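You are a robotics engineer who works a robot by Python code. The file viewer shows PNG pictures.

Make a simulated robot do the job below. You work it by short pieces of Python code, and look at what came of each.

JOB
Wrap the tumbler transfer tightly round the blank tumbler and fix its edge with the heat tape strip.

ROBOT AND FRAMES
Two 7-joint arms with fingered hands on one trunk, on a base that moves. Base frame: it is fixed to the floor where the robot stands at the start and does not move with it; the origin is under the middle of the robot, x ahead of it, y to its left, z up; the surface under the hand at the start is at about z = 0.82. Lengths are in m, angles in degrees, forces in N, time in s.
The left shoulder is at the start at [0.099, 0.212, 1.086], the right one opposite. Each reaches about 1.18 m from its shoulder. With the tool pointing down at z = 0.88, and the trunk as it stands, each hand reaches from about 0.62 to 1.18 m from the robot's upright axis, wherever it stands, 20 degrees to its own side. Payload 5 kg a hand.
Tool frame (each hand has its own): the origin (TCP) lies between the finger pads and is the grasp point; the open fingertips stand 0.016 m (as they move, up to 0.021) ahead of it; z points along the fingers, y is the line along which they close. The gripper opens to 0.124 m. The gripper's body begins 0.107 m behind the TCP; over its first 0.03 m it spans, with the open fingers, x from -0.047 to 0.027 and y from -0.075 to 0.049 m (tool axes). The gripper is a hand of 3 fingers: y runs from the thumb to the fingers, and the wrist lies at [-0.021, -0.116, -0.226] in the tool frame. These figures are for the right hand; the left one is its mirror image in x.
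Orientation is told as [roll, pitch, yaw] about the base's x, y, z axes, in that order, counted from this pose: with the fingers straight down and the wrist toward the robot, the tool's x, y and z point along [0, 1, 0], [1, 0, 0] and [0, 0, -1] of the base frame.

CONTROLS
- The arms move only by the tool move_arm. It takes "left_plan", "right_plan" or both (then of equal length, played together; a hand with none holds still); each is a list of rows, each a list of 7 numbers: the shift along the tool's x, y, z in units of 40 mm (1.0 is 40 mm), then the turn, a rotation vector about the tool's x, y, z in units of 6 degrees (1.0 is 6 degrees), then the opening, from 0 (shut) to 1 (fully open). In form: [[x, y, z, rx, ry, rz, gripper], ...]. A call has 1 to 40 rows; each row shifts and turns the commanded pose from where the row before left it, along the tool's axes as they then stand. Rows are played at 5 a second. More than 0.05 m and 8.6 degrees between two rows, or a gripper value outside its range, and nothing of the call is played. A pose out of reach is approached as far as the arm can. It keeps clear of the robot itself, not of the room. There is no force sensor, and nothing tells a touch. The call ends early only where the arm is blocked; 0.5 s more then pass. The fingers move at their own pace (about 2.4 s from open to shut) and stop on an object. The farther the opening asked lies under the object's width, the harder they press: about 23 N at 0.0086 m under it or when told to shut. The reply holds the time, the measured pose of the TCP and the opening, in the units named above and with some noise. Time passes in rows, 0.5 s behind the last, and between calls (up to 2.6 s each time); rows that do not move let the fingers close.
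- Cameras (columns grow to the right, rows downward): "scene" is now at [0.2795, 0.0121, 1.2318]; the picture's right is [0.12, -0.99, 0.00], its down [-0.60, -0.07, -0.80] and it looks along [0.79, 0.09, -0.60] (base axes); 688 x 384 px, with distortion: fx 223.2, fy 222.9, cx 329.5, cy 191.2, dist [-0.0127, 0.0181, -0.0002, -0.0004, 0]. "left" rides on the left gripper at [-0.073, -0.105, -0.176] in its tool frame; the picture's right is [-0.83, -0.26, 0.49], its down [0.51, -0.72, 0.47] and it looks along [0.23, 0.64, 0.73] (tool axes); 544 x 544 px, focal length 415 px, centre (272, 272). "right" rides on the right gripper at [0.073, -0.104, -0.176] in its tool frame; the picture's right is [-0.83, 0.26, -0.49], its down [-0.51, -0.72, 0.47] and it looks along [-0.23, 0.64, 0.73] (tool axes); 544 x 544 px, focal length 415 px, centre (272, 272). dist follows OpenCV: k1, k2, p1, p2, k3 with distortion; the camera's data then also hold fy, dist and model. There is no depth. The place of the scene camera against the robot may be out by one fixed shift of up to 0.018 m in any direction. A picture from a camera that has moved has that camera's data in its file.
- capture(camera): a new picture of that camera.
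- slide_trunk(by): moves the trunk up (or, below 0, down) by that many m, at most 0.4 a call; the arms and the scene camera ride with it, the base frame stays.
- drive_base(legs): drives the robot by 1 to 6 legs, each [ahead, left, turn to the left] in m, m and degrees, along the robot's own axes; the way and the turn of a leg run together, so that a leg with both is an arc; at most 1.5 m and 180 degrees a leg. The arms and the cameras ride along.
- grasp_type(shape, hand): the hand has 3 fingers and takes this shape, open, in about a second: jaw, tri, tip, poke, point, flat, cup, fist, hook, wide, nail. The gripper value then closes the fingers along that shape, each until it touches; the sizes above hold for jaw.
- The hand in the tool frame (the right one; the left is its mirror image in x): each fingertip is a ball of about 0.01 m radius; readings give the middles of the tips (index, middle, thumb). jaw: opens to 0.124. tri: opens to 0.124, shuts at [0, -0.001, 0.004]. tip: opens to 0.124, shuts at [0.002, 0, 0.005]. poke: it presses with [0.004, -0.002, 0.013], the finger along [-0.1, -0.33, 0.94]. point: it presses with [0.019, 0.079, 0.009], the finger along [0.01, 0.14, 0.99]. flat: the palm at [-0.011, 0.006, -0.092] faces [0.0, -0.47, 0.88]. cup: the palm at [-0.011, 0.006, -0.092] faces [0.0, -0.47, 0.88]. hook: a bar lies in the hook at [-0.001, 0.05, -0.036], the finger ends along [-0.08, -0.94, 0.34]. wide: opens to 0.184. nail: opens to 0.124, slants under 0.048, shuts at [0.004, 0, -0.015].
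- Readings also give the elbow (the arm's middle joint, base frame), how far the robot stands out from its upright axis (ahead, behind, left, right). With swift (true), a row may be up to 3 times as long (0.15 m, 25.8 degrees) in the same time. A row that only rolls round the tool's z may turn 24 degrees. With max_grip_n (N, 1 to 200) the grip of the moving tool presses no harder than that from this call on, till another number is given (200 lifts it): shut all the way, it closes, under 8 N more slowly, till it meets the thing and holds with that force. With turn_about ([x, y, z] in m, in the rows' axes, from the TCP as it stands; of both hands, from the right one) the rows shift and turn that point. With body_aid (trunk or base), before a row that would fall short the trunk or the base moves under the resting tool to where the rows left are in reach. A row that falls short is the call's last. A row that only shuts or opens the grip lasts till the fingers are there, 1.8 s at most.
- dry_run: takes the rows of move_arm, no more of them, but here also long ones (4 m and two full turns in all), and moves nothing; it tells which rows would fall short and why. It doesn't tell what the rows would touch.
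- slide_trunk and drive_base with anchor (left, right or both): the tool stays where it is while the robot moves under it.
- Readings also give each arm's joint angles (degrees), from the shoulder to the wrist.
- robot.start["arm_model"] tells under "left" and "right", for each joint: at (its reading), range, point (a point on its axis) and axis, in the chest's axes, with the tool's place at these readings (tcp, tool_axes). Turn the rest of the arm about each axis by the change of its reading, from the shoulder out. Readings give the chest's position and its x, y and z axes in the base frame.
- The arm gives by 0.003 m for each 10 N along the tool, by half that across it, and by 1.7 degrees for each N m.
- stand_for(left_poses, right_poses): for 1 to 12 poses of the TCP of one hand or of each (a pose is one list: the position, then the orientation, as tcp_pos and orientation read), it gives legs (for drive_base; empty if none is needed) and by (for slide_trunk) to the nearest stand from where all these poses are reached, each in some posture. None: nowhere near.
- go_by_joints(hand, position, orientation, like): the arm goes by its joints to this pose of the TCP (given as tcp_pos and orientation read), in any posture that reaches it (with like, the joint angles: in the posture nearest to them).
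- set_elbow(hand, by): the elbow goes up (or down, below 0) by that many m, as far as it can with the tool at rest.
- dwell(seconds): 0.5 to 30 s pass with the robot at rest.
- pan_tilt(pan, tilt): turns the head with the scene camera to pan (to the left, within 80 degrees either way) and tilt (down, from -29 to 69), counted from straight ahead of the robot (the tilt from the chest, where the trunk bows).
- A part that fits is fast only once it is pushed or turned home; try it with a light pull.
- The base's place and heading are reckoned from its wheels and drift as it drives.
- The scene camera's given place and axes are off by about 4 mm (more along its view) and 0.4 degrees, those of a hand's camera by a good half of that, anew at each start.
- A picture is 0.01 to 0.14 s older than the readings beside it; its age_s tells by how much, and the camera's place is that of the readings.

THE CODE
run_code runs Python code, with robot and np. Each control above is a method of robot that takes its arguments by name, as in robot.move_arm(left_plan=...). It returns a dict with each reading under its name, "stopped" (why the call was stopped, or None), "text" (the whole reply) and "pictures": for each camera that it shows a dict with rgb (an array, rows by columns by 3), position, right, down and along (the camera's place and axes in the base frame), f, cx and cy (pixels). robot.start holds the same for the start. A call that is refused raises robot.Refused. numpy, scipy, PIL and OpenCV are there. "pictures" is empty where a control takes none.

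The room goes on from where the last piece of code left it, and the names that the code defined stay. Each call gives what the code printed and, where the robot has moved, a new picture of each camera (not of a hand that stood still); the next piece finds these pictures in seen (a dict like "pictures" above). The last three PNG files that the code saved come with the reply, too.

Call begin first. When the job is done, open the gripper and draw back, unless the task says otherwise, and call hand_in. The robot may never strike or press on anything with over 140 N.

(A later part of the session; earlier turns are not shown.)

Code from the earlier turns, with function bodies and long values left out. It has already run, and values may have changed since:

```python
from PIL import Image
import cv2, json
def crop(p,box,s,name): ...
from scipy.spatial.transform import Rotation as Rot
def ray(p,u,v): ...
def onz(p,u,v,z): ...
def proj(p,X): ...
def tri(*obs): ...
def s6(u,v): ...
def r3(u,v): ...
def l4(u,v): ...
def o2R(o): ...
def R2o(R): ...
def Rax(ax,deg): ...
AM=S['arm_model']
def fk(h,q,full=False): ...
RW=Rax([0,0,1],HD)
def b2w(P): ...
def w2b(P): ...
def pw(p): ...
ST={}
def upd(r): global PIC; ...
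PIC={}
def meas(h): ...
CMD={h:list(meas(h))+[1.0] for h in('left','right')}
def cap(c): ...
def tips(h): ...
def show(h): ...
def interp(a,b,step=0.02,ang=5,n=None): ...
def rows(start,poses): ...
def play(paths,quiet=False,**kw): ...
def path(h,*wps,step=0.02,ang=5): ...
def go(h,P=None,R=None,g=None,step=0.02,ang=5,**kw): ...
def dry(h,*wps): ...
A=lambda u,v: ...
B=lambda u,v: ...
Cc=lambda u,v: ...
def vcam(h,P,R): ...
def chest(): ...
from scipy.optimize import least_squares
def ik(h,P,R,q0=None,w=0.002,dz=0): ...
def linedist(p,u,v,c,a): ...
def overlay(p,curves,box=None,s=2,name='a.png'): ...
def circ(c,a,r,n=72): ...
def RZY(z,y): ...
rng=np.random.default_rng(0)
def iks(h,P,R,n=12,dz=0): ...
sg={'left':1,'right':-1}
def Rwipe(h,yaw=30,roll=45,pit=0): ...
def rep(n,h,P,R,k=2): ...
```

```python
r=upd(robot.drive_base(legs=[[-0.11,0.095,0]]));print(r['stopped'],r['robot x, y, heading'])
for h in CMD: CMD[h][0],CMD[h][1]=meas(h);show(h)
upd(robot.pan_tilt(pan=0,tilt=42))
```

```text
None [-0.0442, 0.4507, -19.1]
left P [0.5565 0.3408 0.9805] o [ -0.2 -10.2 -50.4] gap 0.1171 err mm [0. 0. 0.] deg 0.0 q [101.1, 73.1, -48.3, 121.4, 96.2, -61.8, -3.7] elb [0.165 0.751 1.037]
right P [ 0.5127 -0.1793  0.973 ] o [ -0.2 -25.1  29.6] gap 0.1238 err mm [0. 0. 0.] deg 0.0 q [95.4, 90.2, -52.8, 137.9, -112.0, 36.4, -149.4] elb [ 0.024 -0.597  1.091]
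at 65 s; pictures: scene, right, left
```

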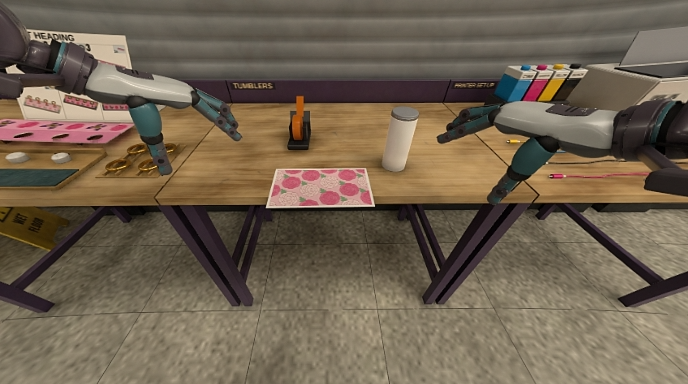

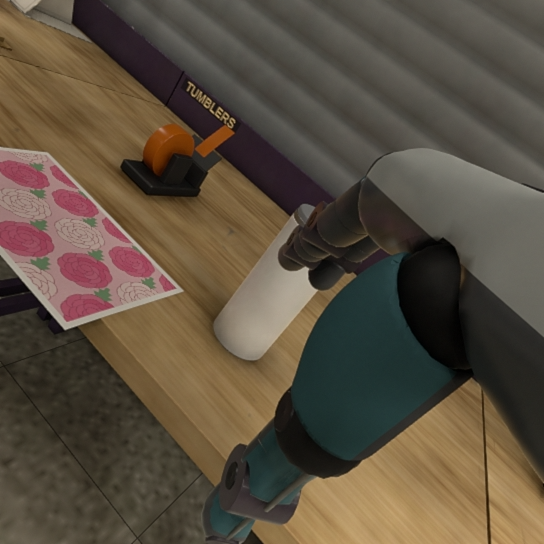

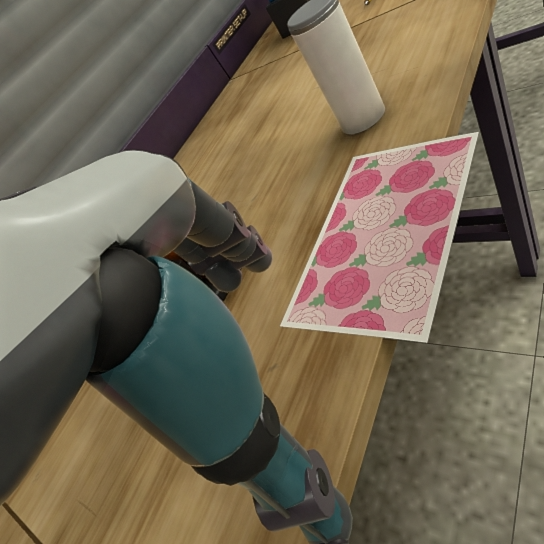

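```python
CV={'left':[cap('left')],'right':[cap('right')]}
le,ri=CV['left'][0],CV['right'][0]
SC=np.array([onz(le,u,v,.8207) for u,v in((280.5,325.5),(428,342),(478,132.5),(353,156.5))]);print(SC)
print([onz(ri,u,v,.8207) for u,v in((48,152),(65,330),(184,291))])
cand={'left':[([0.58,0.25,0.97],[0,-10,-15]),([0.66,0.26,0.96],[0,0,-65]),([0.56,0.16,0.95],[0,-25,5]),([0.60,0.20,1.0],[25,-15,-20])]}
cand['right']=[([0.55,-0.03,0.97],[0,-10,15]),([0.61,-0.02,0.96],[0,0,60]),([0.55,0.06,0.95],[0,-25,-5]),([0.58,0.02,1.0],[-25,-15,20])]
for h in cand:
    for P,o in cand[h]:
        print(h,proj(vcam(h,P,o),SC).round(0).tolist(),ik(h,np.array(P),o)[:3])
```

```text
[[ 0.7062  0.2417  0.8207]
 [ 0.5465  0.2401  0.8207]
 [ 0.5518 -0.0266  0.8207]
 [ 0.7118 -0.0279  0.8207]]
[array([0.7141, 0.248 , 0.8207]), array([ 0.5535, -0.0295,  0.8207]), array([ 0.7158, -0.0259,  0.8207])]
left [[309.0, 341.0], [418.0, 485.0], [723.0, 218.0], [518.0, 155.0]] (array([104.,  57., -52., 131.,  56., -84.,  51.]), np.float64(0.0), np.float64(0.0))
left [[307.0, 394.0], [529.0, 387.0], [472.0, 110.0], [320.0, 157.0]] (array([111.,  50., -57., 101.,  95., -77., -17.]), np.float64(0.0), np.float64(0.0))
left [[281.0, 377.0], [276.0, 547.0], [741.0, 388.0], [559.0, 242.0]] (array([  98.,   37.,  -58.,  140.,   18., -111.,   71.]), np.float64(0.0), np.float64(0.0))
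left [[383.0, 390.0], [513.0, 561.0], [877.0, 143.0], [569.0, 122.0]] (array([ 113.,   42.,  -62.,  132.,   36., -103.,   45.]), np.float64(0.0), np.float64(0.0))
right [[50.0, 154.0], [-130.0, 212.0], [164.0, 449.0], [255.0, 325.0]] (array([ 113.,   55.,  -62.,  135., -124.,   84., -121.]), np.float64(0.0), np.float64(0.0))
right [[242.0, 175.0], [93.0, 142.0], [102.0, 437.0], [296.0, 416.0]] (array([ 134.,   53.,  -87.,  115.,  -90.,   60., -170.]), np.float64(9.6), np.float64(7.7))
right [[-5.0, 244.0], [-174.0, 388.0], [274.0, 528.0], [268.0, 369.0]] (array([ 107.,   34.,  -68.,  138., -159.,  112., -100.]), np.float64(0.0), np.float64(0.0))
right [[-6.0, 128.0], [-278.0, 153.0], [66.0, 530.0], [176.0, 379.0]] (array([ 122.,   39.,  -72.,  132., -141.,  103., -127.]), np.float64(0.0), np.float64(0.0))
at 67 s; pictures: none, as the robot has not moved
```

```python
for P,o in(([0.58,0.25,0.97],[0,-10,-15]),([0.62,0.22,0.99],[-20,-10,-35]),([0.66,0.26,0.96],[0,0,-65]),([0.60,0.36,0.95],[-10,-25,-40])):
    go('left',P,o,step=0.03,ang=7,quiet=True);robot.dwell(seconds=0.5);CV['left'].append(cap('left'))
show('left')
for P,o in(([0.54,-0.05,0.98],[0,-15,15]),([0.56,-0.02,0.99],[15,-15,30]),([0.54,0.04,0.96],[10,-25,0])):
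    go('right',P,o,step=0.03,ang=7,quiet=True);robot.dwell(seconds=0.5);CV['right'].append(cap('right'))
show('right')
def refine(p,uv,w=4):
    g=p['rgb'].astype(np.float32).min(2)
    c=cv2.cornerSubPix(g,np.array([[[uv[0]-.5,uv[1]-.5]]],np.float32),(w,w),(-1,-1),(3,40,0.001))[0,0]+.5
    return c
tiles=[];OBS=[]
for h in CV:
    for i,p in enumerate(CV[h]):
        for k,uv in enumerate(proj(p,SC)):
            if 15<uv[0]<529 and 15<uv[1]<529:
                x0,y0=int(uv[0])-14,int(uv[1])-14
                t=np.array(Image.fromarray(p['rgb']).crop((x0,y0,x0+28,y0+28)).resize((168,168),Image.BICUBIC))
                cv2.putText(t,f'{len(OBS)}',(2,14),0,0.5,(0,255,0),1);tiles.append(t);OBS.append((h,i,k,x0,y0))
while len(tiles)%6: tiles.append(tiles[0]*0)
Image.fromarray(np.vstack([np.hstack(tiles[i:i+6]) for i in range(0,len(tiles),6)])).save('a.png');print(OBS)
```

```text
left P [0.5985 0.3615 0.9492] o [-10.  -24.7 -39.9] gap 0.1171 err mm [-1.5  1.5 -0.8] deg 0.3 q [83.4, 77.1, -40.3, 117.8, 102.1, -40.0, -7.9] elb [0.12  0.764 1.016]
right P [0.5406 0.0382 0.9605] o [ 10.1 -25.   -0.1] gap 0.1238 err mm [ 0.6 -1.8  0.5] deg 0.1 q [101.4, 44.6, -60.1, 143.0, -153.7, 94.3, -101.0] elb [ 0.326 -0.438  0.951]
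[('left', 0, 0, 266, 311), ('left', 0, 1, 413, 328), ('left', 0, 2, 463, 118), ('left', 0, 3, 338, 142), ('left', 1, 0, 294, 327), ('left', 1, 1, 406, 472), ('left', 1, 3, 505, 141), ('left', 2, 0, 213, 433), ('left', 2, 3, 368, 248), ('left', 3, 0, 295, 378), ('left', 3, 2, 459, 95), ('left', 3, 3, 306, 142), ('left', 4, 0, 319, 332), ('left', 4, 1, 498, 374), ('left', 4, 3, 430, 190), ('right', 0, 0, 31, 140), ('right', 0, 2, 47, 314), ('right', 0, 3, 169, 278), ('right', 1, 0, 14, 151), ('right', 1, 2, 123, 428), ('right', 1, 3, 215, 313), ('right', 2, 0, 138, 237), ('right', 2, 2, 181, 502), ('right', 2, 3, 303, 390), ('right', 3, 0, 22, 260), ('right', 3, 3, 274, 366)]
at 84 s; pictures: scene, right, left, a.png
```

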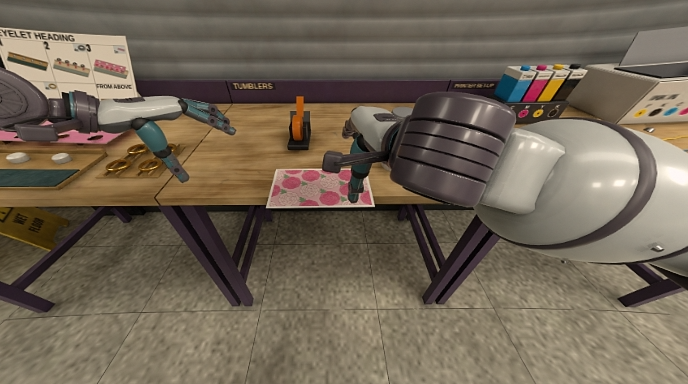

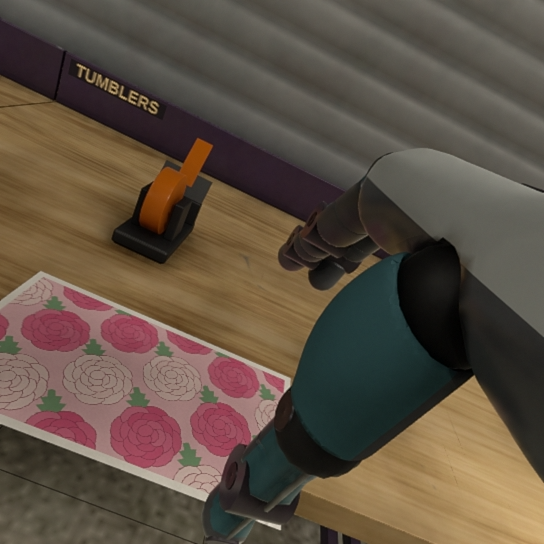

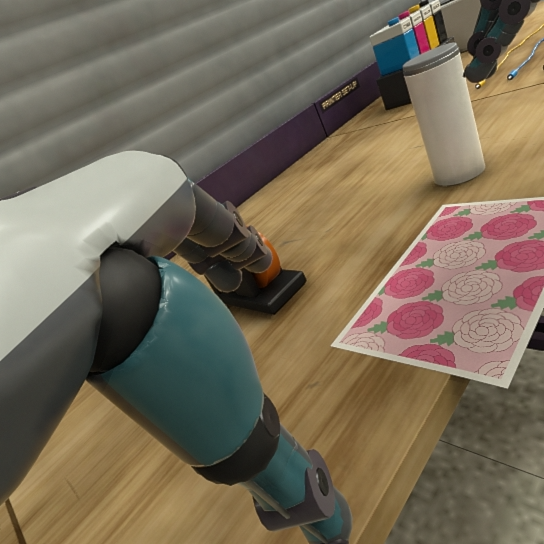

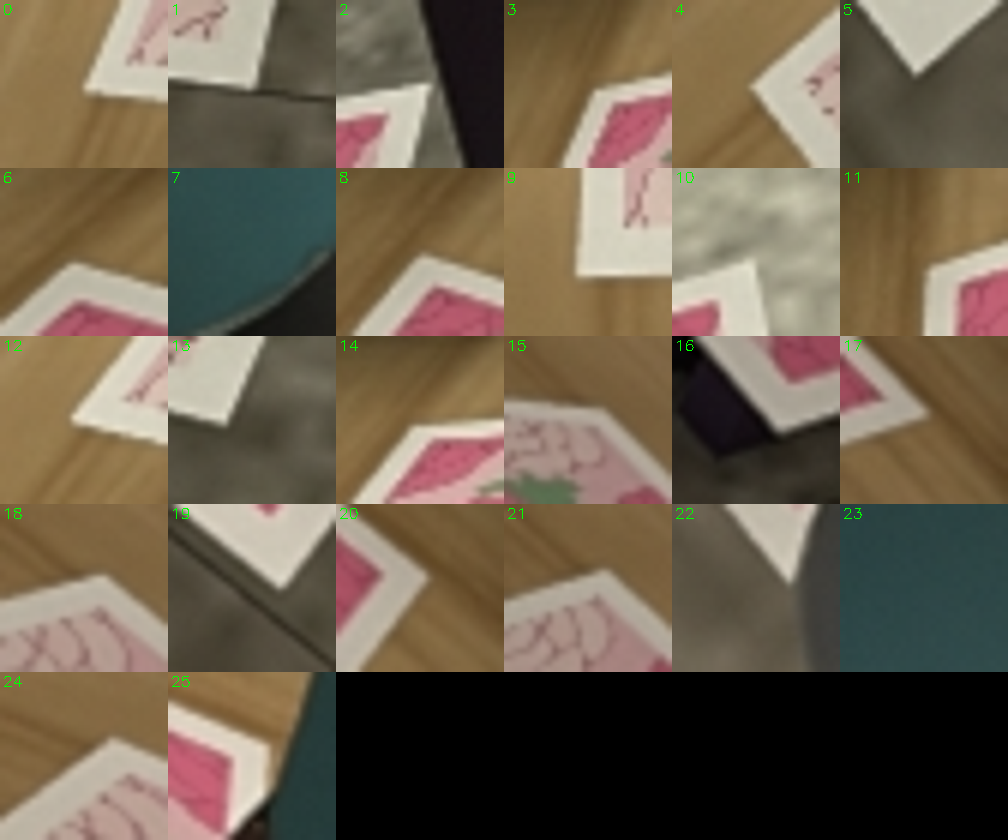

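```python
clk={0:(83,92),1:(257,89),2:(432,83),3:(594,91),4:(750,87),5:(916,76),6:(72,262),8:(422,254),9:(576,276),10:(755,257),11:(927,270),12:(70,421),13:(227,427),14:(414,426),15:(605,408),16:(780,435),17:(931,413),18:(106,574),19:(282,591),20:(431,577),21:(606,569),22:(792,585),24:(113,737),25:(270,745)}
obs=[(OBS[i][0],OBS[i][1],OBS[i][2],OBS[i][3]+(u%168)/6,OBS[i][4]+(v%168)/6) for i,(u,v) in clk.items()]
def fixcam(p,d):
    M=np.stack([p['right'],p['down'],p['along']],1);M2=M@Rot.from_rotvec(d[3:]).as_matrix()
    q=dict(p);q['position']=p['position']+M@d[:3];q['right'],q['down'],q['along']=M2.T;return q
def sheetc(x):
    cx,cy,a,L,Wd,z=x;R=Rax([0,0,1],a)
    return np.array([[Wd/2,L/2,0],[-Wd/2,L/2,0],[-Wd/2,-L/2,0],[Wd/2,-L/2,0]])@R.T+[cx,cy,z]
def f(x):
    c=sheetc(x[12:]);d={'left':x[:6],'right':x[6:12]};e=[]
    for h,i,k,u,v in obs: e+=list((proj(fixcam(CV[h][i],d[h]),c[k])[0]-[u,v])/0.7)
    for h in d: e+=list(d[h][:3]/0.0025)+list(d[h][3:]/0.005)
    e.append((x[17]-0.8208)/0.0005);return np.array(e)
s=least_squares(f,np.r_[np.zeros(12),0.63,0.107,0.5,0.27,0.16,0.8207],x_scale=0.001);print(s.x,np.std(s.fun));CAL={'left':s.x[:6],'right':s.x[6:12]};SH=s.x[12:];SC=sheetc(SH);print(SC)
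def cap(c):
    r=robot.capture(camera=c);upd(r)
    if c in CAL: PIC[c]=fixcam(PIC[c],CAL[c])
    return PIC[c]
CF={h:[fixcam(p,CAL[h]) for p in CV[h]] for h in CV}
sc=cap('scene');crop(sc,(250,150,400,230),6,'a.png')
print(proj(sc,SC))
crop(CF['left'][4],(384,30,544,210),5,'b.png');crop(CF['right'][0],(190,180,350,380),5,'c.png')
```

```text
[-0.0013 -0.0021 -0.0037 -0.002   0.0001  0.0047 -0.0016 -0.0005 -0.002  -0.0063  0.0003  0.0028  0.6301  0.1069  0.5992  0.2709  0.1618  0.8206] 0.9289686224122453
[[ 0.7096  0.2432  0.8206]
 [ 0.5478  0.2415  0.8206]
 [ 0.5506 -0.0294  0.8206]
 [ 0.7124 -0.0277  0.8206]]
[[276.5751 171.8663]
 [266.4334 211.7923]
 [376.6946 209.965 ]
 [367.0343 170.6376]]
at 86 s; pictures: a.png, b.png, c.png
```

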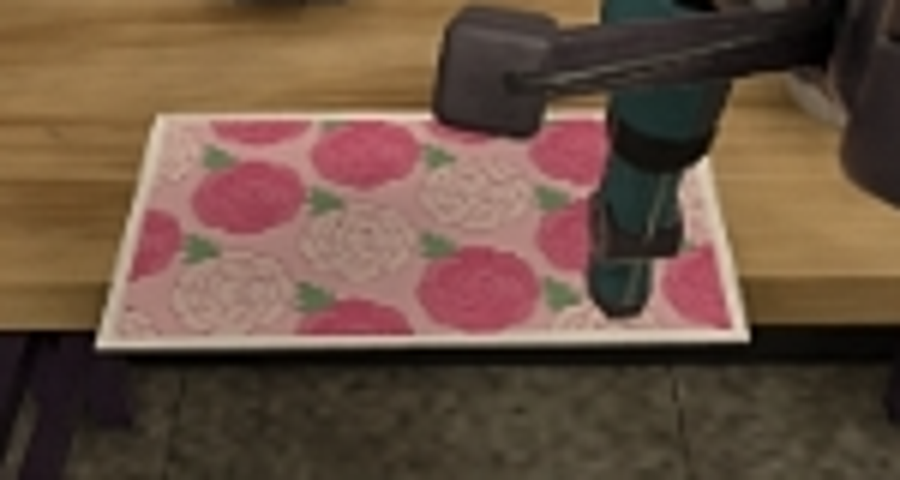

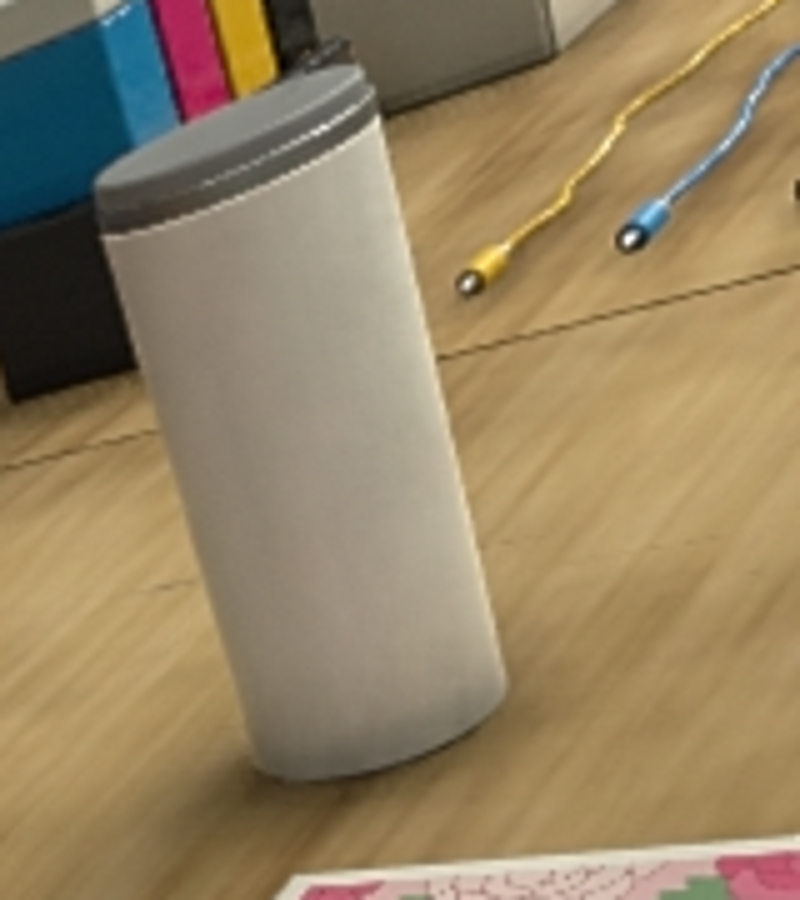

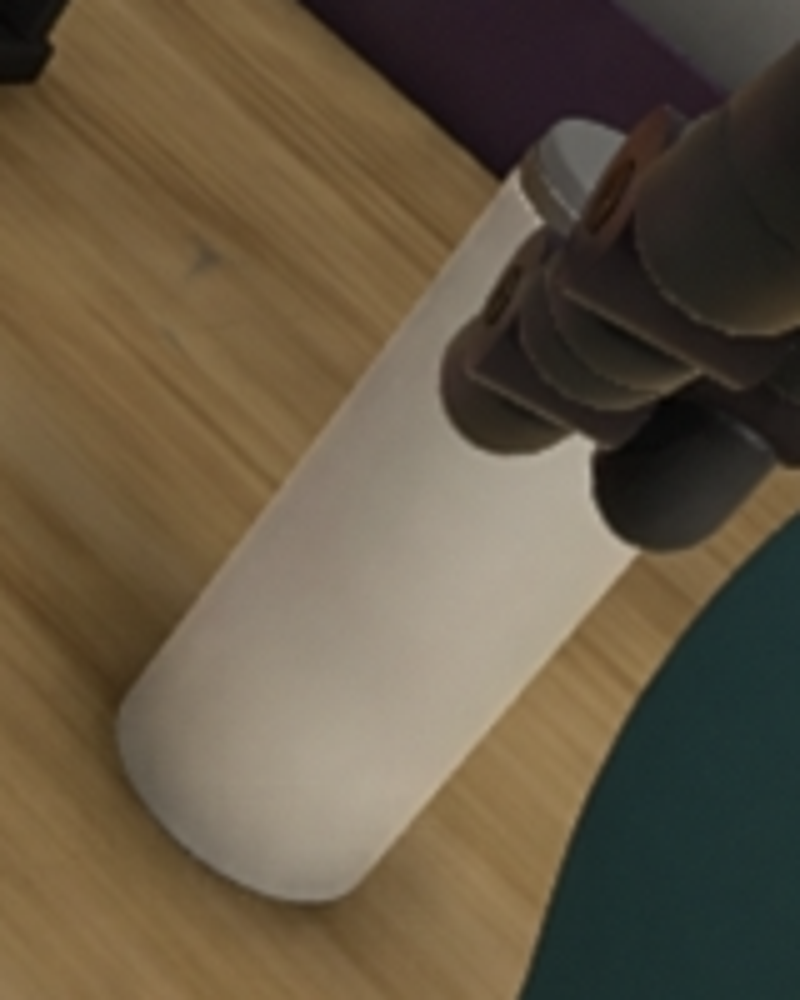

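```python
L4=CF['left'][4];Rr=CF['right'][0]
sil=[(L4,384+u/5,30+v/5) for u,v in((104,245),(176,500),(248,750),(382,125),(444,400),(504,670))]+[(Rr,190+u/5,180+v/5) for u,v in((505,187),(300,460),(130,695),(630,555),(500,715),(365,880))]
s=least_squares(lambda x:[linedist(p,u,v,np.r_[x[:2],0.9],np.array([0,0,1.]))-x[2] for p,u,v in sil],[0.715,-0.107,0.034]);print(s.x,s.fun)
TUM0=s.x[:2].copy();x=s.x
overlay(L4,[circ([x[0],x[1],z],[0,0,1],x[2]) for z in(0.82,0.98,0.99)],(384,30,544,210),5,'a.png')
E=lambda xx:np.array([[xx,y,0.82] for y in np.arange(-0.2,0.5,0.01)])
overlay(L4,[E(0.585),E(0.595),SC],(300,180,544,544),3,'b.png')
overlay(CF['right'][0],[E(0.585),E(0.595),SC],(0,130,244,494),3,'c.png')
scp=np.array([[157,115],[96,350],[751,341]])/6+[250,150]
print(proj(sc,SC[:3])-scp)
s2=least_squares(lambda d:np.r_[(proj(fixcam(sc,d),SC[:3])-scp).ravel()/0.3,d[:3]/0.01,d[3:]/0.007],np.zeros(6),x_scale=0.001);print(s2.x,s2.fun);CAL['scene']=s2.x
```

```text
[ 0.7248 -0.1111  0.0342] [-0.0002  0.0003  0.0004  0.0003  0.0002 -0.0001 -0.0006  0.0002 -0.0002 -0.0008 -0.0001  0.0005]
[[0.4084 2.6996]
 [0.4334 3.459 ]
 [1.528  3.1317]]
[ 0.0022  0.0061 -0.0051 -0.0028  0.0005 -0.0024] [-0.018   0.1554 -0.0944  0.0149  0.1269 -0.0975  0.2243  0.6148 -0.514  -0.4018  0.0674 -0.3367]
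at 86 s; pictures: a.png, b.png, c.png
```

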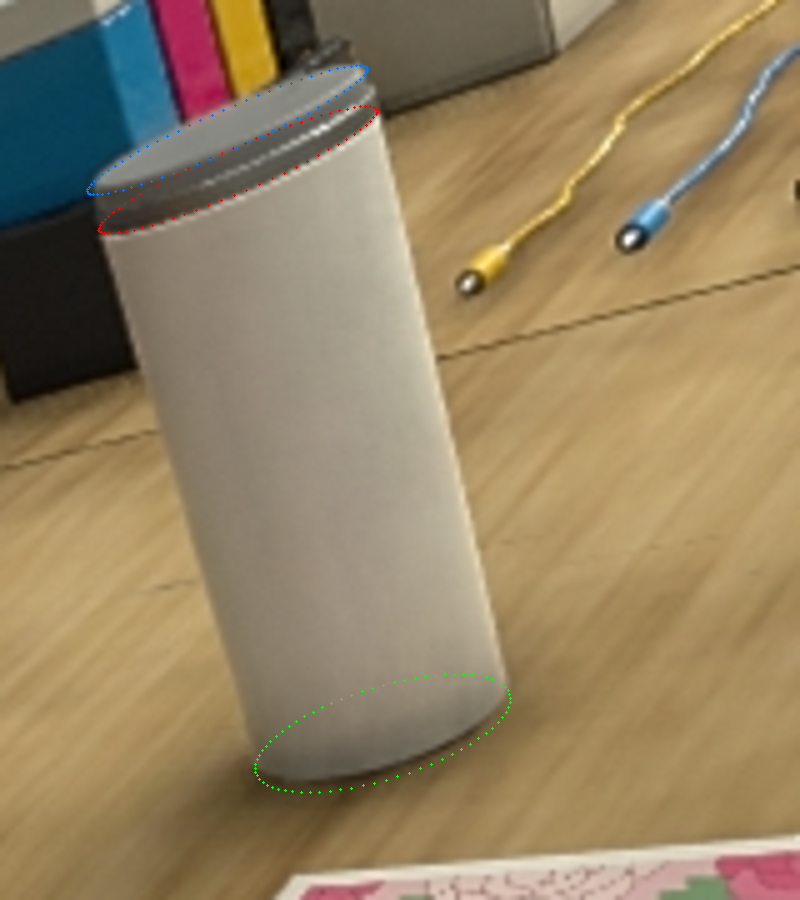

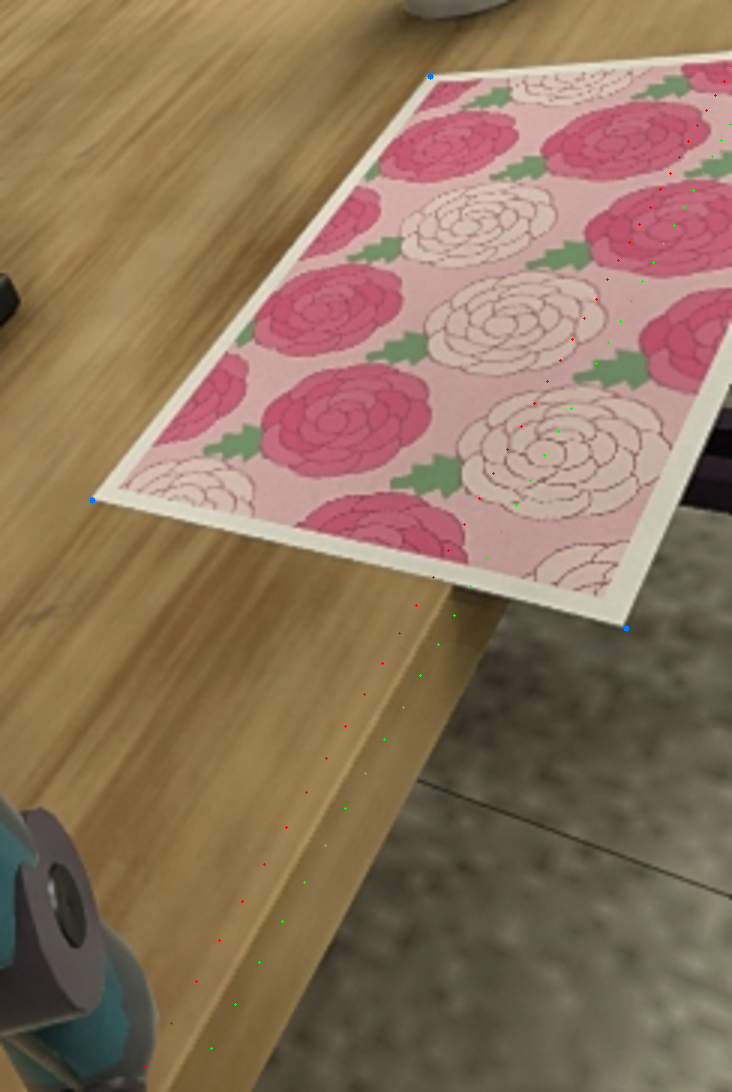

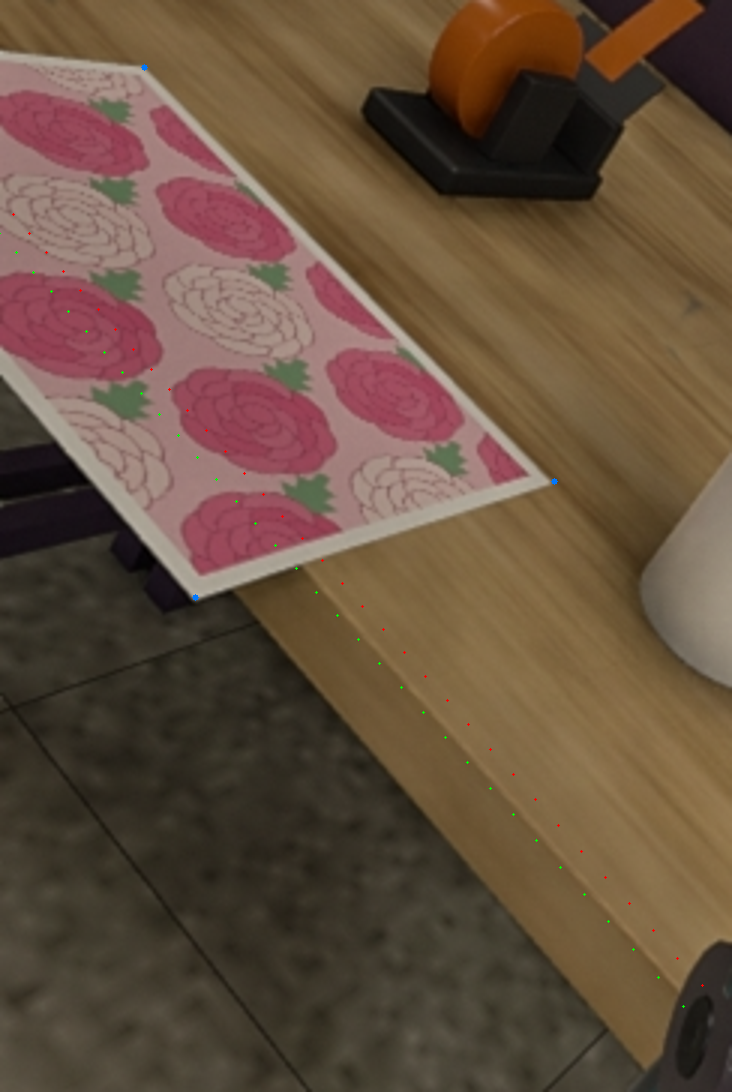

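```python
go('right',[0.48,-0.16,1.0],[0,-25,15],step=0.03,quiet=True)
go('left',[0.50,0.17,1.0],[0,-20,-70],step=0.03,ang=7)
ims=[]
for sh in('poke','flat','point'):
    upd(robot.grasp_type(shape=sh,hand='left'));upd(robot.dwell(seconds=0.5));print(sh,ST['left_fingertips'],ST['left_finger_gap'])
    sc=cap('scene');ims.append(np.array(Image.fromarray(sc['rgb']).crop((150,60,380,220)).resize((690,480),Image.BICUBIC)))
Image.fromarray(np.vstack(ims)).save('a.png')
```

```text
STOPPED None ['right hand out of reach, approached as far as the arm can: row 1 (row 1: joint 4 at its end (1 is at the shoulder); short by 0.009 m and 1.0 degrees)']
right P [0.5362 0.0224 0.9637] o [  9.5 -25.    1.3] gap 0.1238 err mm [ 56.2 182.4 -36.3] deg 12.9 q [101.3, 47.4, -58.9, 143.8, -151.7, 92.1, -102.4] elb [ 0.315 -0.455  0.957]
left P [0.4991 0.1698 0.9982] o [  0.  -19.5 -70.2] gap 0.1171 err mm [-0.9 -0.2 -1.8] deg 0.5 q [98.6, 58.8, -44.9, 128.3, 96.8, -58.5, -5.3] elb [0.258 0.697 0.985]
poke [[-0.0039, 0.0026, 0.0038], [0.0126, -0.0041, -0.0579], [-0.0078, -0.0047, -0.0486]] 0.0
flat [[-0.0157, 0.1188, -0.0301], [0.0153, 0.1309, -0.0241], [-0.0521, 0.0692, -0.0577]] 0.1191
point [[-0.0191, 0.0782, -0.0002], [0.0141, -0.0089, -0.0696], [-0.0231, 0.0369, -0.0328]] 0.0
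at 95 s; pictures: scene, right, left, a.png
```

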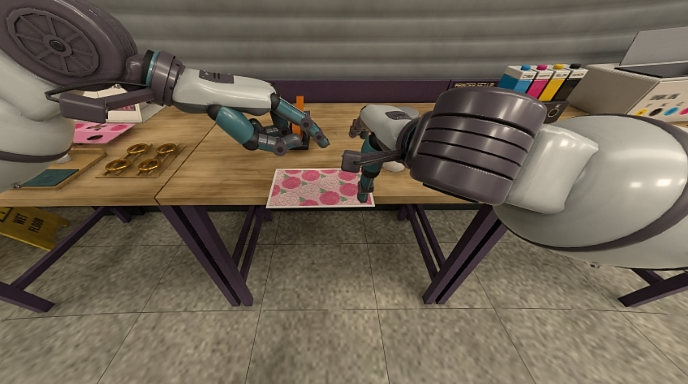

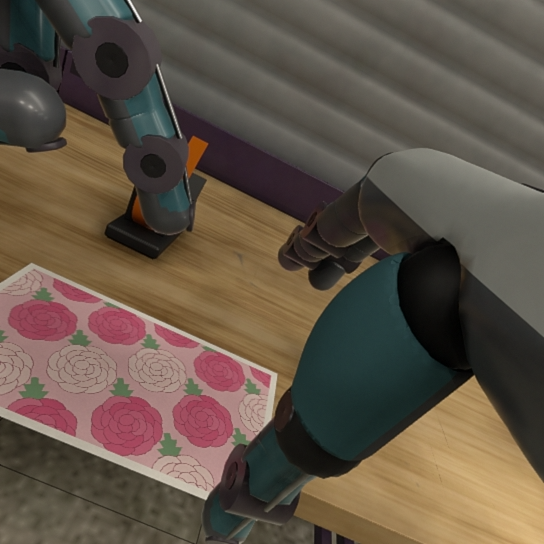

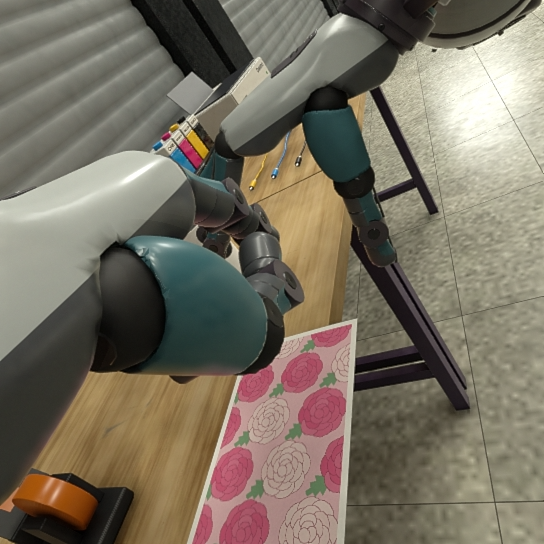

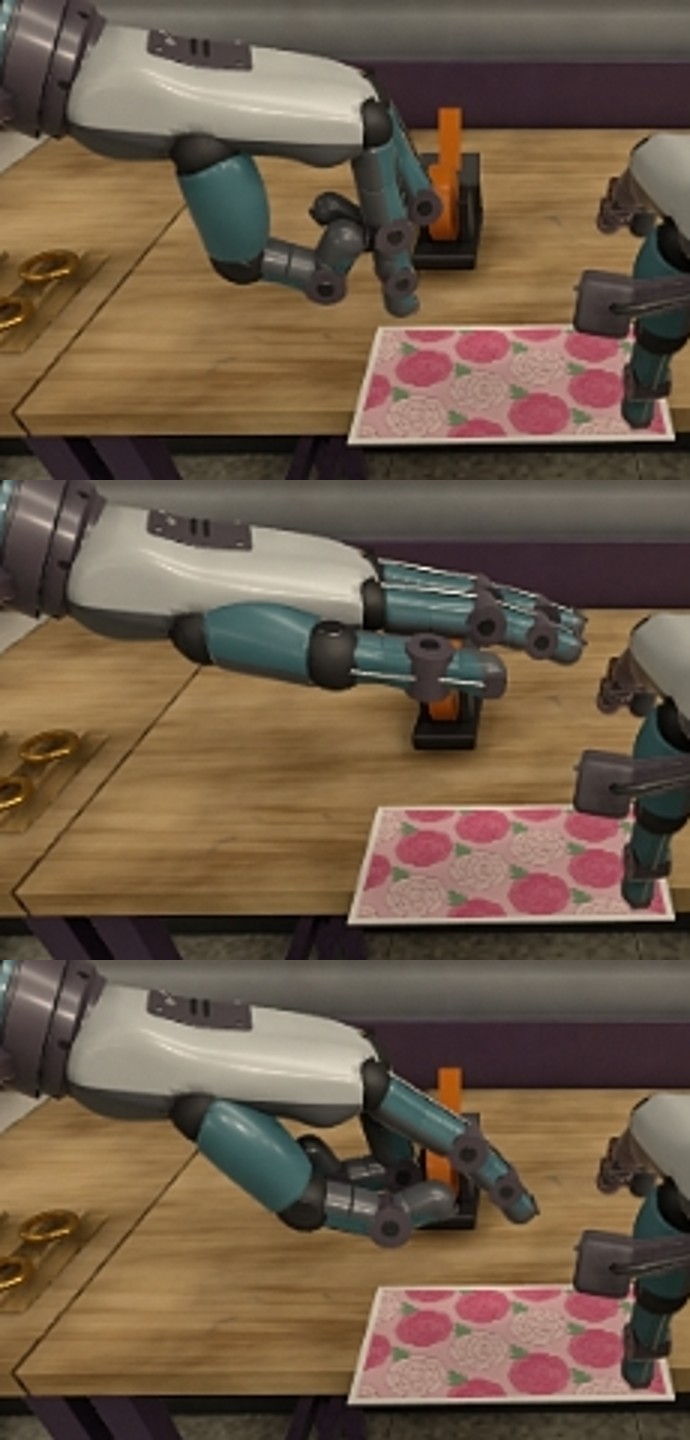

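```python
_play=play
def play(paths,quiet=False,check=True,**kw):
    if check:
        n=max(len(p) for p in paths.values())
        a={h+'_plan':rows(CMD[h],(list(p)+[p[-1]]*(n-len(p)))[:40]) for h,p in paths.items()}
        t=robot.dry_run(**a)['text']
        if 'every row is in reach' not in t or 'short' in t: print(t);raise Exception('dry run failed')
    if not _play(paths,quiet,**kw): raise Exception('stopped')
    return True
def Rw(h,down=30,fwd=10):
    s_=sg[h];R=RZY([0,-s_,0],[1,0,0])
    R=Rax([0,0,1],s_*fwd)@R
    return Rax([1,0,0],s_*down)@R
print(Rw('left'),Rw('right'))
TIP={'left':np.array([-0.0191,0.0782,-0.0002]),'right':np.array([0.0191,0.0782,-0.0002])}
def tp(h,X,R): return np.array(X)-R@TIP[h]
go('left',[0.50,0.28,1.0],[0,-20,-65],step=0.03)
R=Rw('left');go('left',tp('left',[0.54,0.32,0.95],R),R,step=0.03,ang=7)
go('right',[0.58,-0.02,1.02],[5,-25,10],step=0.03)
go('right',[0.54,-0.22,1.10],[0,-30,20],step=0.03)
for h in sg:
    for X in([0.57,0.107+sg[h]*0.11,0.805],[0.62,0.117,0.90]):
        R=Rw(h,10 if X[2]<.82 else 30);print(h,ik(h,tp(h,X,R),R,[95,60,-55,120,60,-50,30])[:3])
```

```text
[[ 0.      0.9848  0.1736]
 [ 0.5     0.1504 -0.8529]
 [-0.866   0.0868 -0.4924]] [[ 0.      0.9848  0.1736]
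 [ 0.5    -0.1504  0.8529]
 [ 0.866   0.0868 -0.4924]]
left P [0.5    0.2786 0.998 ] o [  0.  -20.1 -65.1] gap 0.0 err mm [ 0.  -1.4 -2. ] deg 0.1 q [90.7, 73.4, -38.3, 127.2, 107.9, -54.3, -16.8] elb [0.15  0.756 1.016]
left P [0.4625 0.3169 0.9262] o [-60.3  -4.6   8.9] gap 0.0 err mm [-0.5 -0.8 -0.4] deg 0.4 q [94.6, 97.9, -74.3, 141.2, 39.4, -9.9, 110.3] elb [-0.017  0.785  1.11 ]
right P [ 0.5822 -0.0212  1.0187] o [  4.8 -24.7  10. ] gap 0.1238 err mm [ 2.2 -1.2 -1.3] deg 0.4 q [105.9, 53.8, -53.8, 136.7, -138.1, 80.6, -116.3] elb [ 0.284 -0.49   1.003]
right P [ 0.5379 -0.2199  1.1026] o [ -0.4 -29.9  19.9] gap 0.1238 err mm [-2.1  0.1  2.6] deg 0.5 q [101.2, 88.0, -41.2, 133.9, -108.2, 49.0, -144.2] elb [ 0.038 -0.597  1.097]
left (array([ 68.,  73., -71., 129., 113.,  20.,  27.]), np.float64(0.0), np.float64(0.0))
left (array([ 55.,  41., -26., 136.,  35., -54.,  86.]), np.float64(0.0), np.float64(0.0))
right (array([ 75.,  69., -77., 130., 122.,  21.,  18.]), np.float64(0.0), np.float64(0.0))
right (array([ 58.,  34., -32., 135.,  29., -58.,  87.]), np.float64(0.0), np.float64(0.0))
at 103 s; pictures: scene, right, left
```

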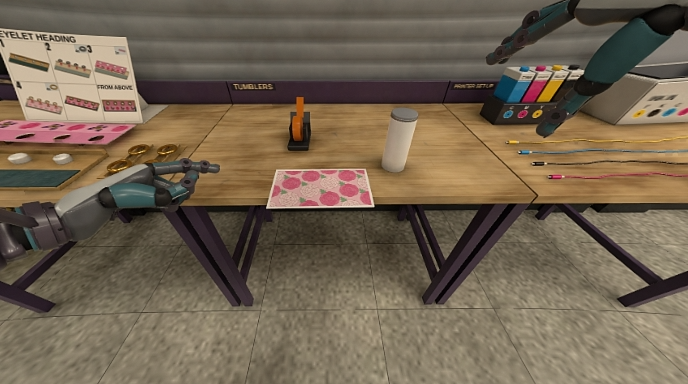

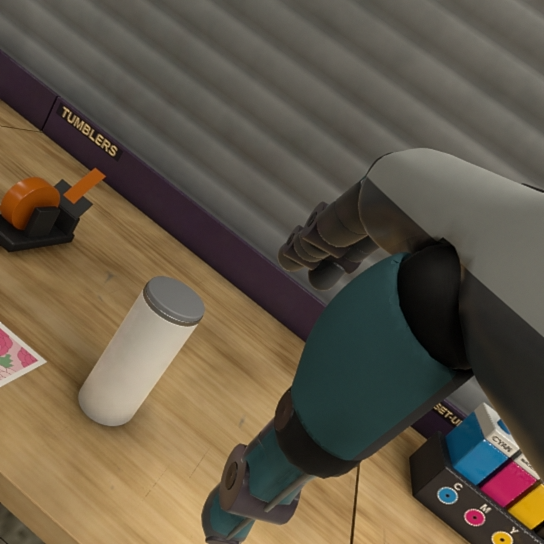

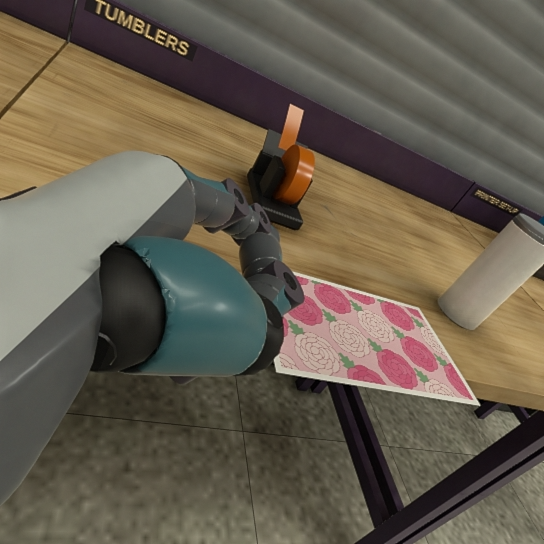

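```python
yw=np.radians(55);pt=np.radians(15)
Rg=RZY([np.cos(yw)*np.cos(pt),np.sin(yw)*np.cos(pt),-np.sin(pt)],[np.sin(yw),-np.cos(yw),0]);print(Rg)
Pg=np.r_[TUM0,0.908]-Rg[:,2]*0.003
Rl=RZY([np.sin(pt),0,-np.cos(pt)],[0,1,0]);print(Rl, 'axis lying',Rl@Rg.T@[0,0,1])
Ppre=Pg-Rg[:,2]*0.08+[0,0,0.12]
for nm,P,R in(('pre',Ppre,Rg),('grasp',Pg,Rg),('lay',np.array([0.63,0.117,0.855]),Rl)):
    for q0 in([90,55,-55,115,60,-50,40],ST['right_joint angles']):
        q,e,a,pts=ik('right',P,R,q0);print(nm,q,e,a,pts[3],pts[5])
def gbj(h,P,R,like=None):
    a=dict(hand=h,position=[float(x) for x in w2b(P)],orientation=[float(x) for x in R2o(RW@R)])
    if like is not None:a['like']=[float(x) for x in like]
    r=upd(robot.go_by_joints(**a));print(r['stopped']);CMD[h][0],CMD[h][1]=np.array(P),R;show(h)
```

```text
[[ 0.1485  0.8192  0.554 ]
 [ 0.212  -0.5736  0.7912]
 [ 0.9659  0.     -0.2588]]
[[-0.9659  0.      0.2588]
 [ 0.      1.      0.    ]
 [-0.2588  0.     -0.9659]] axis lying [-1.  0. -0.]
pre [ 61.  45.  -3. 124.  44. -58.  96.] 0.0 0.0 [ 0.1653 -0.4585  0.7964] [ 0.4558 -0.2933  1.0872]
pre [  62.   53.   -9.  124. -137.   51.  -76.] 0.0 0.0 [ 0.1494 -0.5006  0.8436] [ 0.4558 -0.2933  1.0872]
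grasp [ 54.  31.  -7. 118.  31. -49.  88.] 0.0 0.0 [ 0.1522 -0.3597  0.7049] [ 0.5001 -0.23    0.9465]
grasp [  55.   35.  -11.  118. -150.   47.  -87.] 0.0 0.0 [ 0.1513 -0.3872  0.7233] [ 0.5001 -0.23    0.9465]
lay [105.  35. -64. 106.  81. -68. -30.] 0.0 0.0 [ 0.3811 -0.3674  0.9524] [0.5923 0.0011 1.0784]
lay [ 166.   20. -145.  113. -102.    2. -170.] 9.8 9.1 [ 0.3612 -0.2702  1.357 ] [0.5466 0.0029 1.0616]
at 103 s; pictures: none, as the robot has not moved
```

```python
go('right',[0.54,-0.26,1.2],[0,-35,20],step=0.03)
Rf=o2R([30,-30,10])
print(ik('right',np.array([0.56,-0.24,1.2]),Rf,[100,70,-40,125,60,-45,60])[:3])
gbj('right',[0.56,-0.24,1.2],Rf,[100,70,-40,125,60,-45,60])
```

```text
right P [ 0.5396 -0.2589  1.2007] o [  0.1 -34.5  19.7] gap 0.1238 err mm [-0.4  1.1  0.7] deg 0.6 q [105.3, 88.0, -34.3, 127.0, -97.0, 51.5, -152.9] elb [ 0.034 -0.594  1.102]
(array([ 99.,  85., -33., 118., 104., -45.,  27.]), np.float64(0.0), np.float64(0.0))
None
right P [ 0.5602 -0.2407  1.2009] o [ 30.1 -30.   10.1] gap 0.1238 err mm [ 0.2 -0.7  0.9] deg 0.2 q [46.6, 131.7, -10.9, 118.1, 31.2, 20.3, 118.1] elb [-0.03  -0.481  1.402]
at 111 s; pictures: scene, right
```

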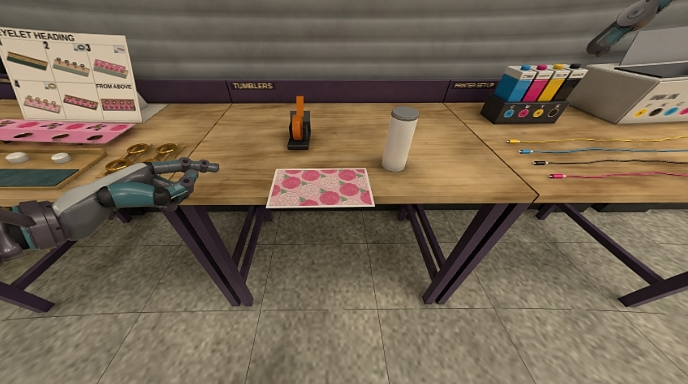

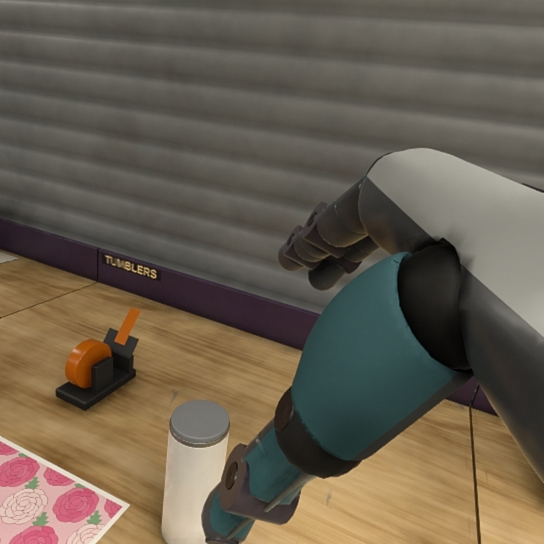

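```python
r=upd(robot.set_elbow(hand='right',by=-0.3));print(r['stopped'],r['text'][-300:]);show('right')
```

```text
None ow 1
trunk travel left (down, up): [-0.275, 0.289]
robot x, y, heading: [-0.0443, 0.4509, -19.1]
stands out: [0.752, 0.297, 0.774, 0.736]
chest position: [0.0363, 0.4194, 1.0966]
chest axes: [[0.7617, -0.2666, -0.5905], [0.3303, 0.9439, -0.0002], [0.5574, -0.1949, 0.807]]
head pan, tilt: [0.0, 42.0]
right P [ 0.5598 -0.24    1.2   ] o [ 29.9 -30.1  10.1] gap 0.1238 err mm [-0.2  0.  -0. ] deg 0.1 q [50.2, 115.8, -2.7, 118.1, -27.2, 19.6, 170.1] elb [-0.022 -0.548  1.295]
at 113 s; pictures: scene
```

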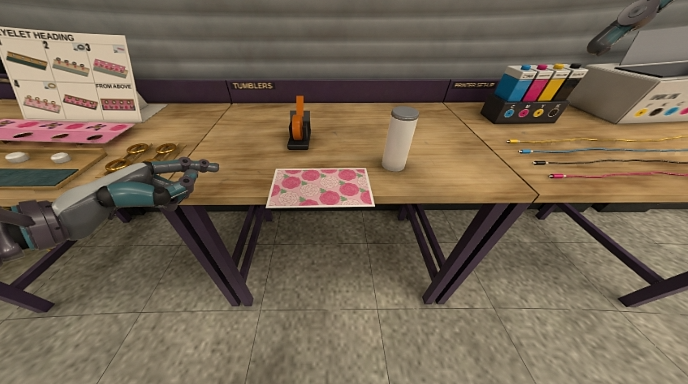

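```python
Pf=np.array([0.60,-0.2,1.17]);Rf=o2R([45,-25,-5])
q,e,a,pts=ik('right',Pf,Rf,[85,65,-25,120,60,-55,70]);print(q,e,a,pts[3])
gbj('right',Pf,Rf,q)
```

```text
[ 81.  73. -14. 121.  83. -50.  53.] 0.0 0.0 [ 0.1226 -0.5732  1.002 ]
None
right P [ 0.6005 -0.2002  1.1699] o [ 45.2 -24.9  -5.3] gap 0.1238 err mm [ 0.5 -0.2 -0.1] deg 0.3 q [33.3, 107.0, 14.5, 121.2, 101.2, -15.8, 51.2] elb [ 0.031 -0.572  1.234]
at 117 s; pictures: scene, right
```

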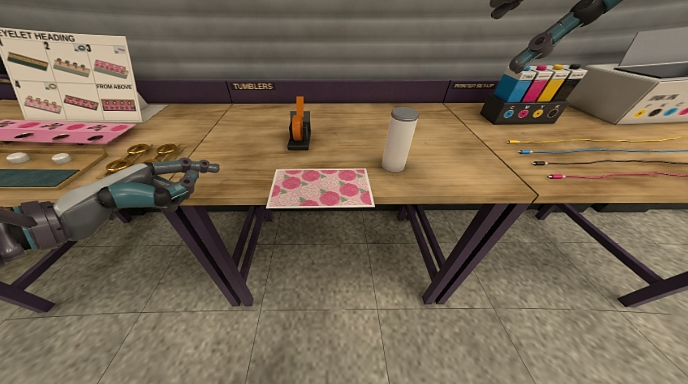

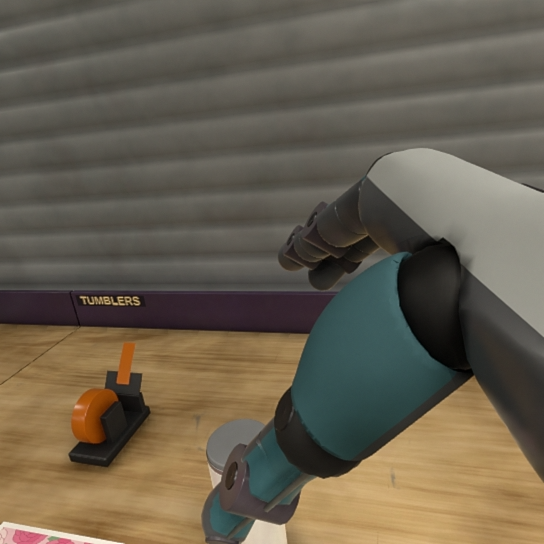

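```python
r=upd(robot.set_elbow(hand='right',by=-0.25));show('right')
Ppre=Pg-Rg[:,2]*0.085
play({'right':path('right',(Ppre+[0,0,0.10],Rg),(Ppre,Rg),step=0.02,ang=6)})
p=cap('right');overlay(p,[circ(np.r_[TUM0,z],[0,0,1],0.0342) for z in(0.82,0.908,0.99)],None,1.5,'a.png')
```

```text
right P [ 0.6001 -0.2002  1.1703] o [ 45.2 -24.9  -5.3] gap 0.1237 err mm [ 0.1 -0.2  0.3] deg 0.3 q [-36.3, 96.0, 97.2, 120.8, 90.6, -35.1, 55.0] elb [ 0.072 -0.59   1.098]
right P [ 0.6755 -0.1818  0.9307] o [ 74.9   0.  -35. ] gap 0.1237 err mm [-0.6 -1.  -0.1] deg 0.1 q [-60.8, 102.0, 82.5, 123.0, -5.2, -27.8, 172.4] elb [ 0.123 -0.58   1.061]
at 125 s; pictures: scene, right, a.png
```

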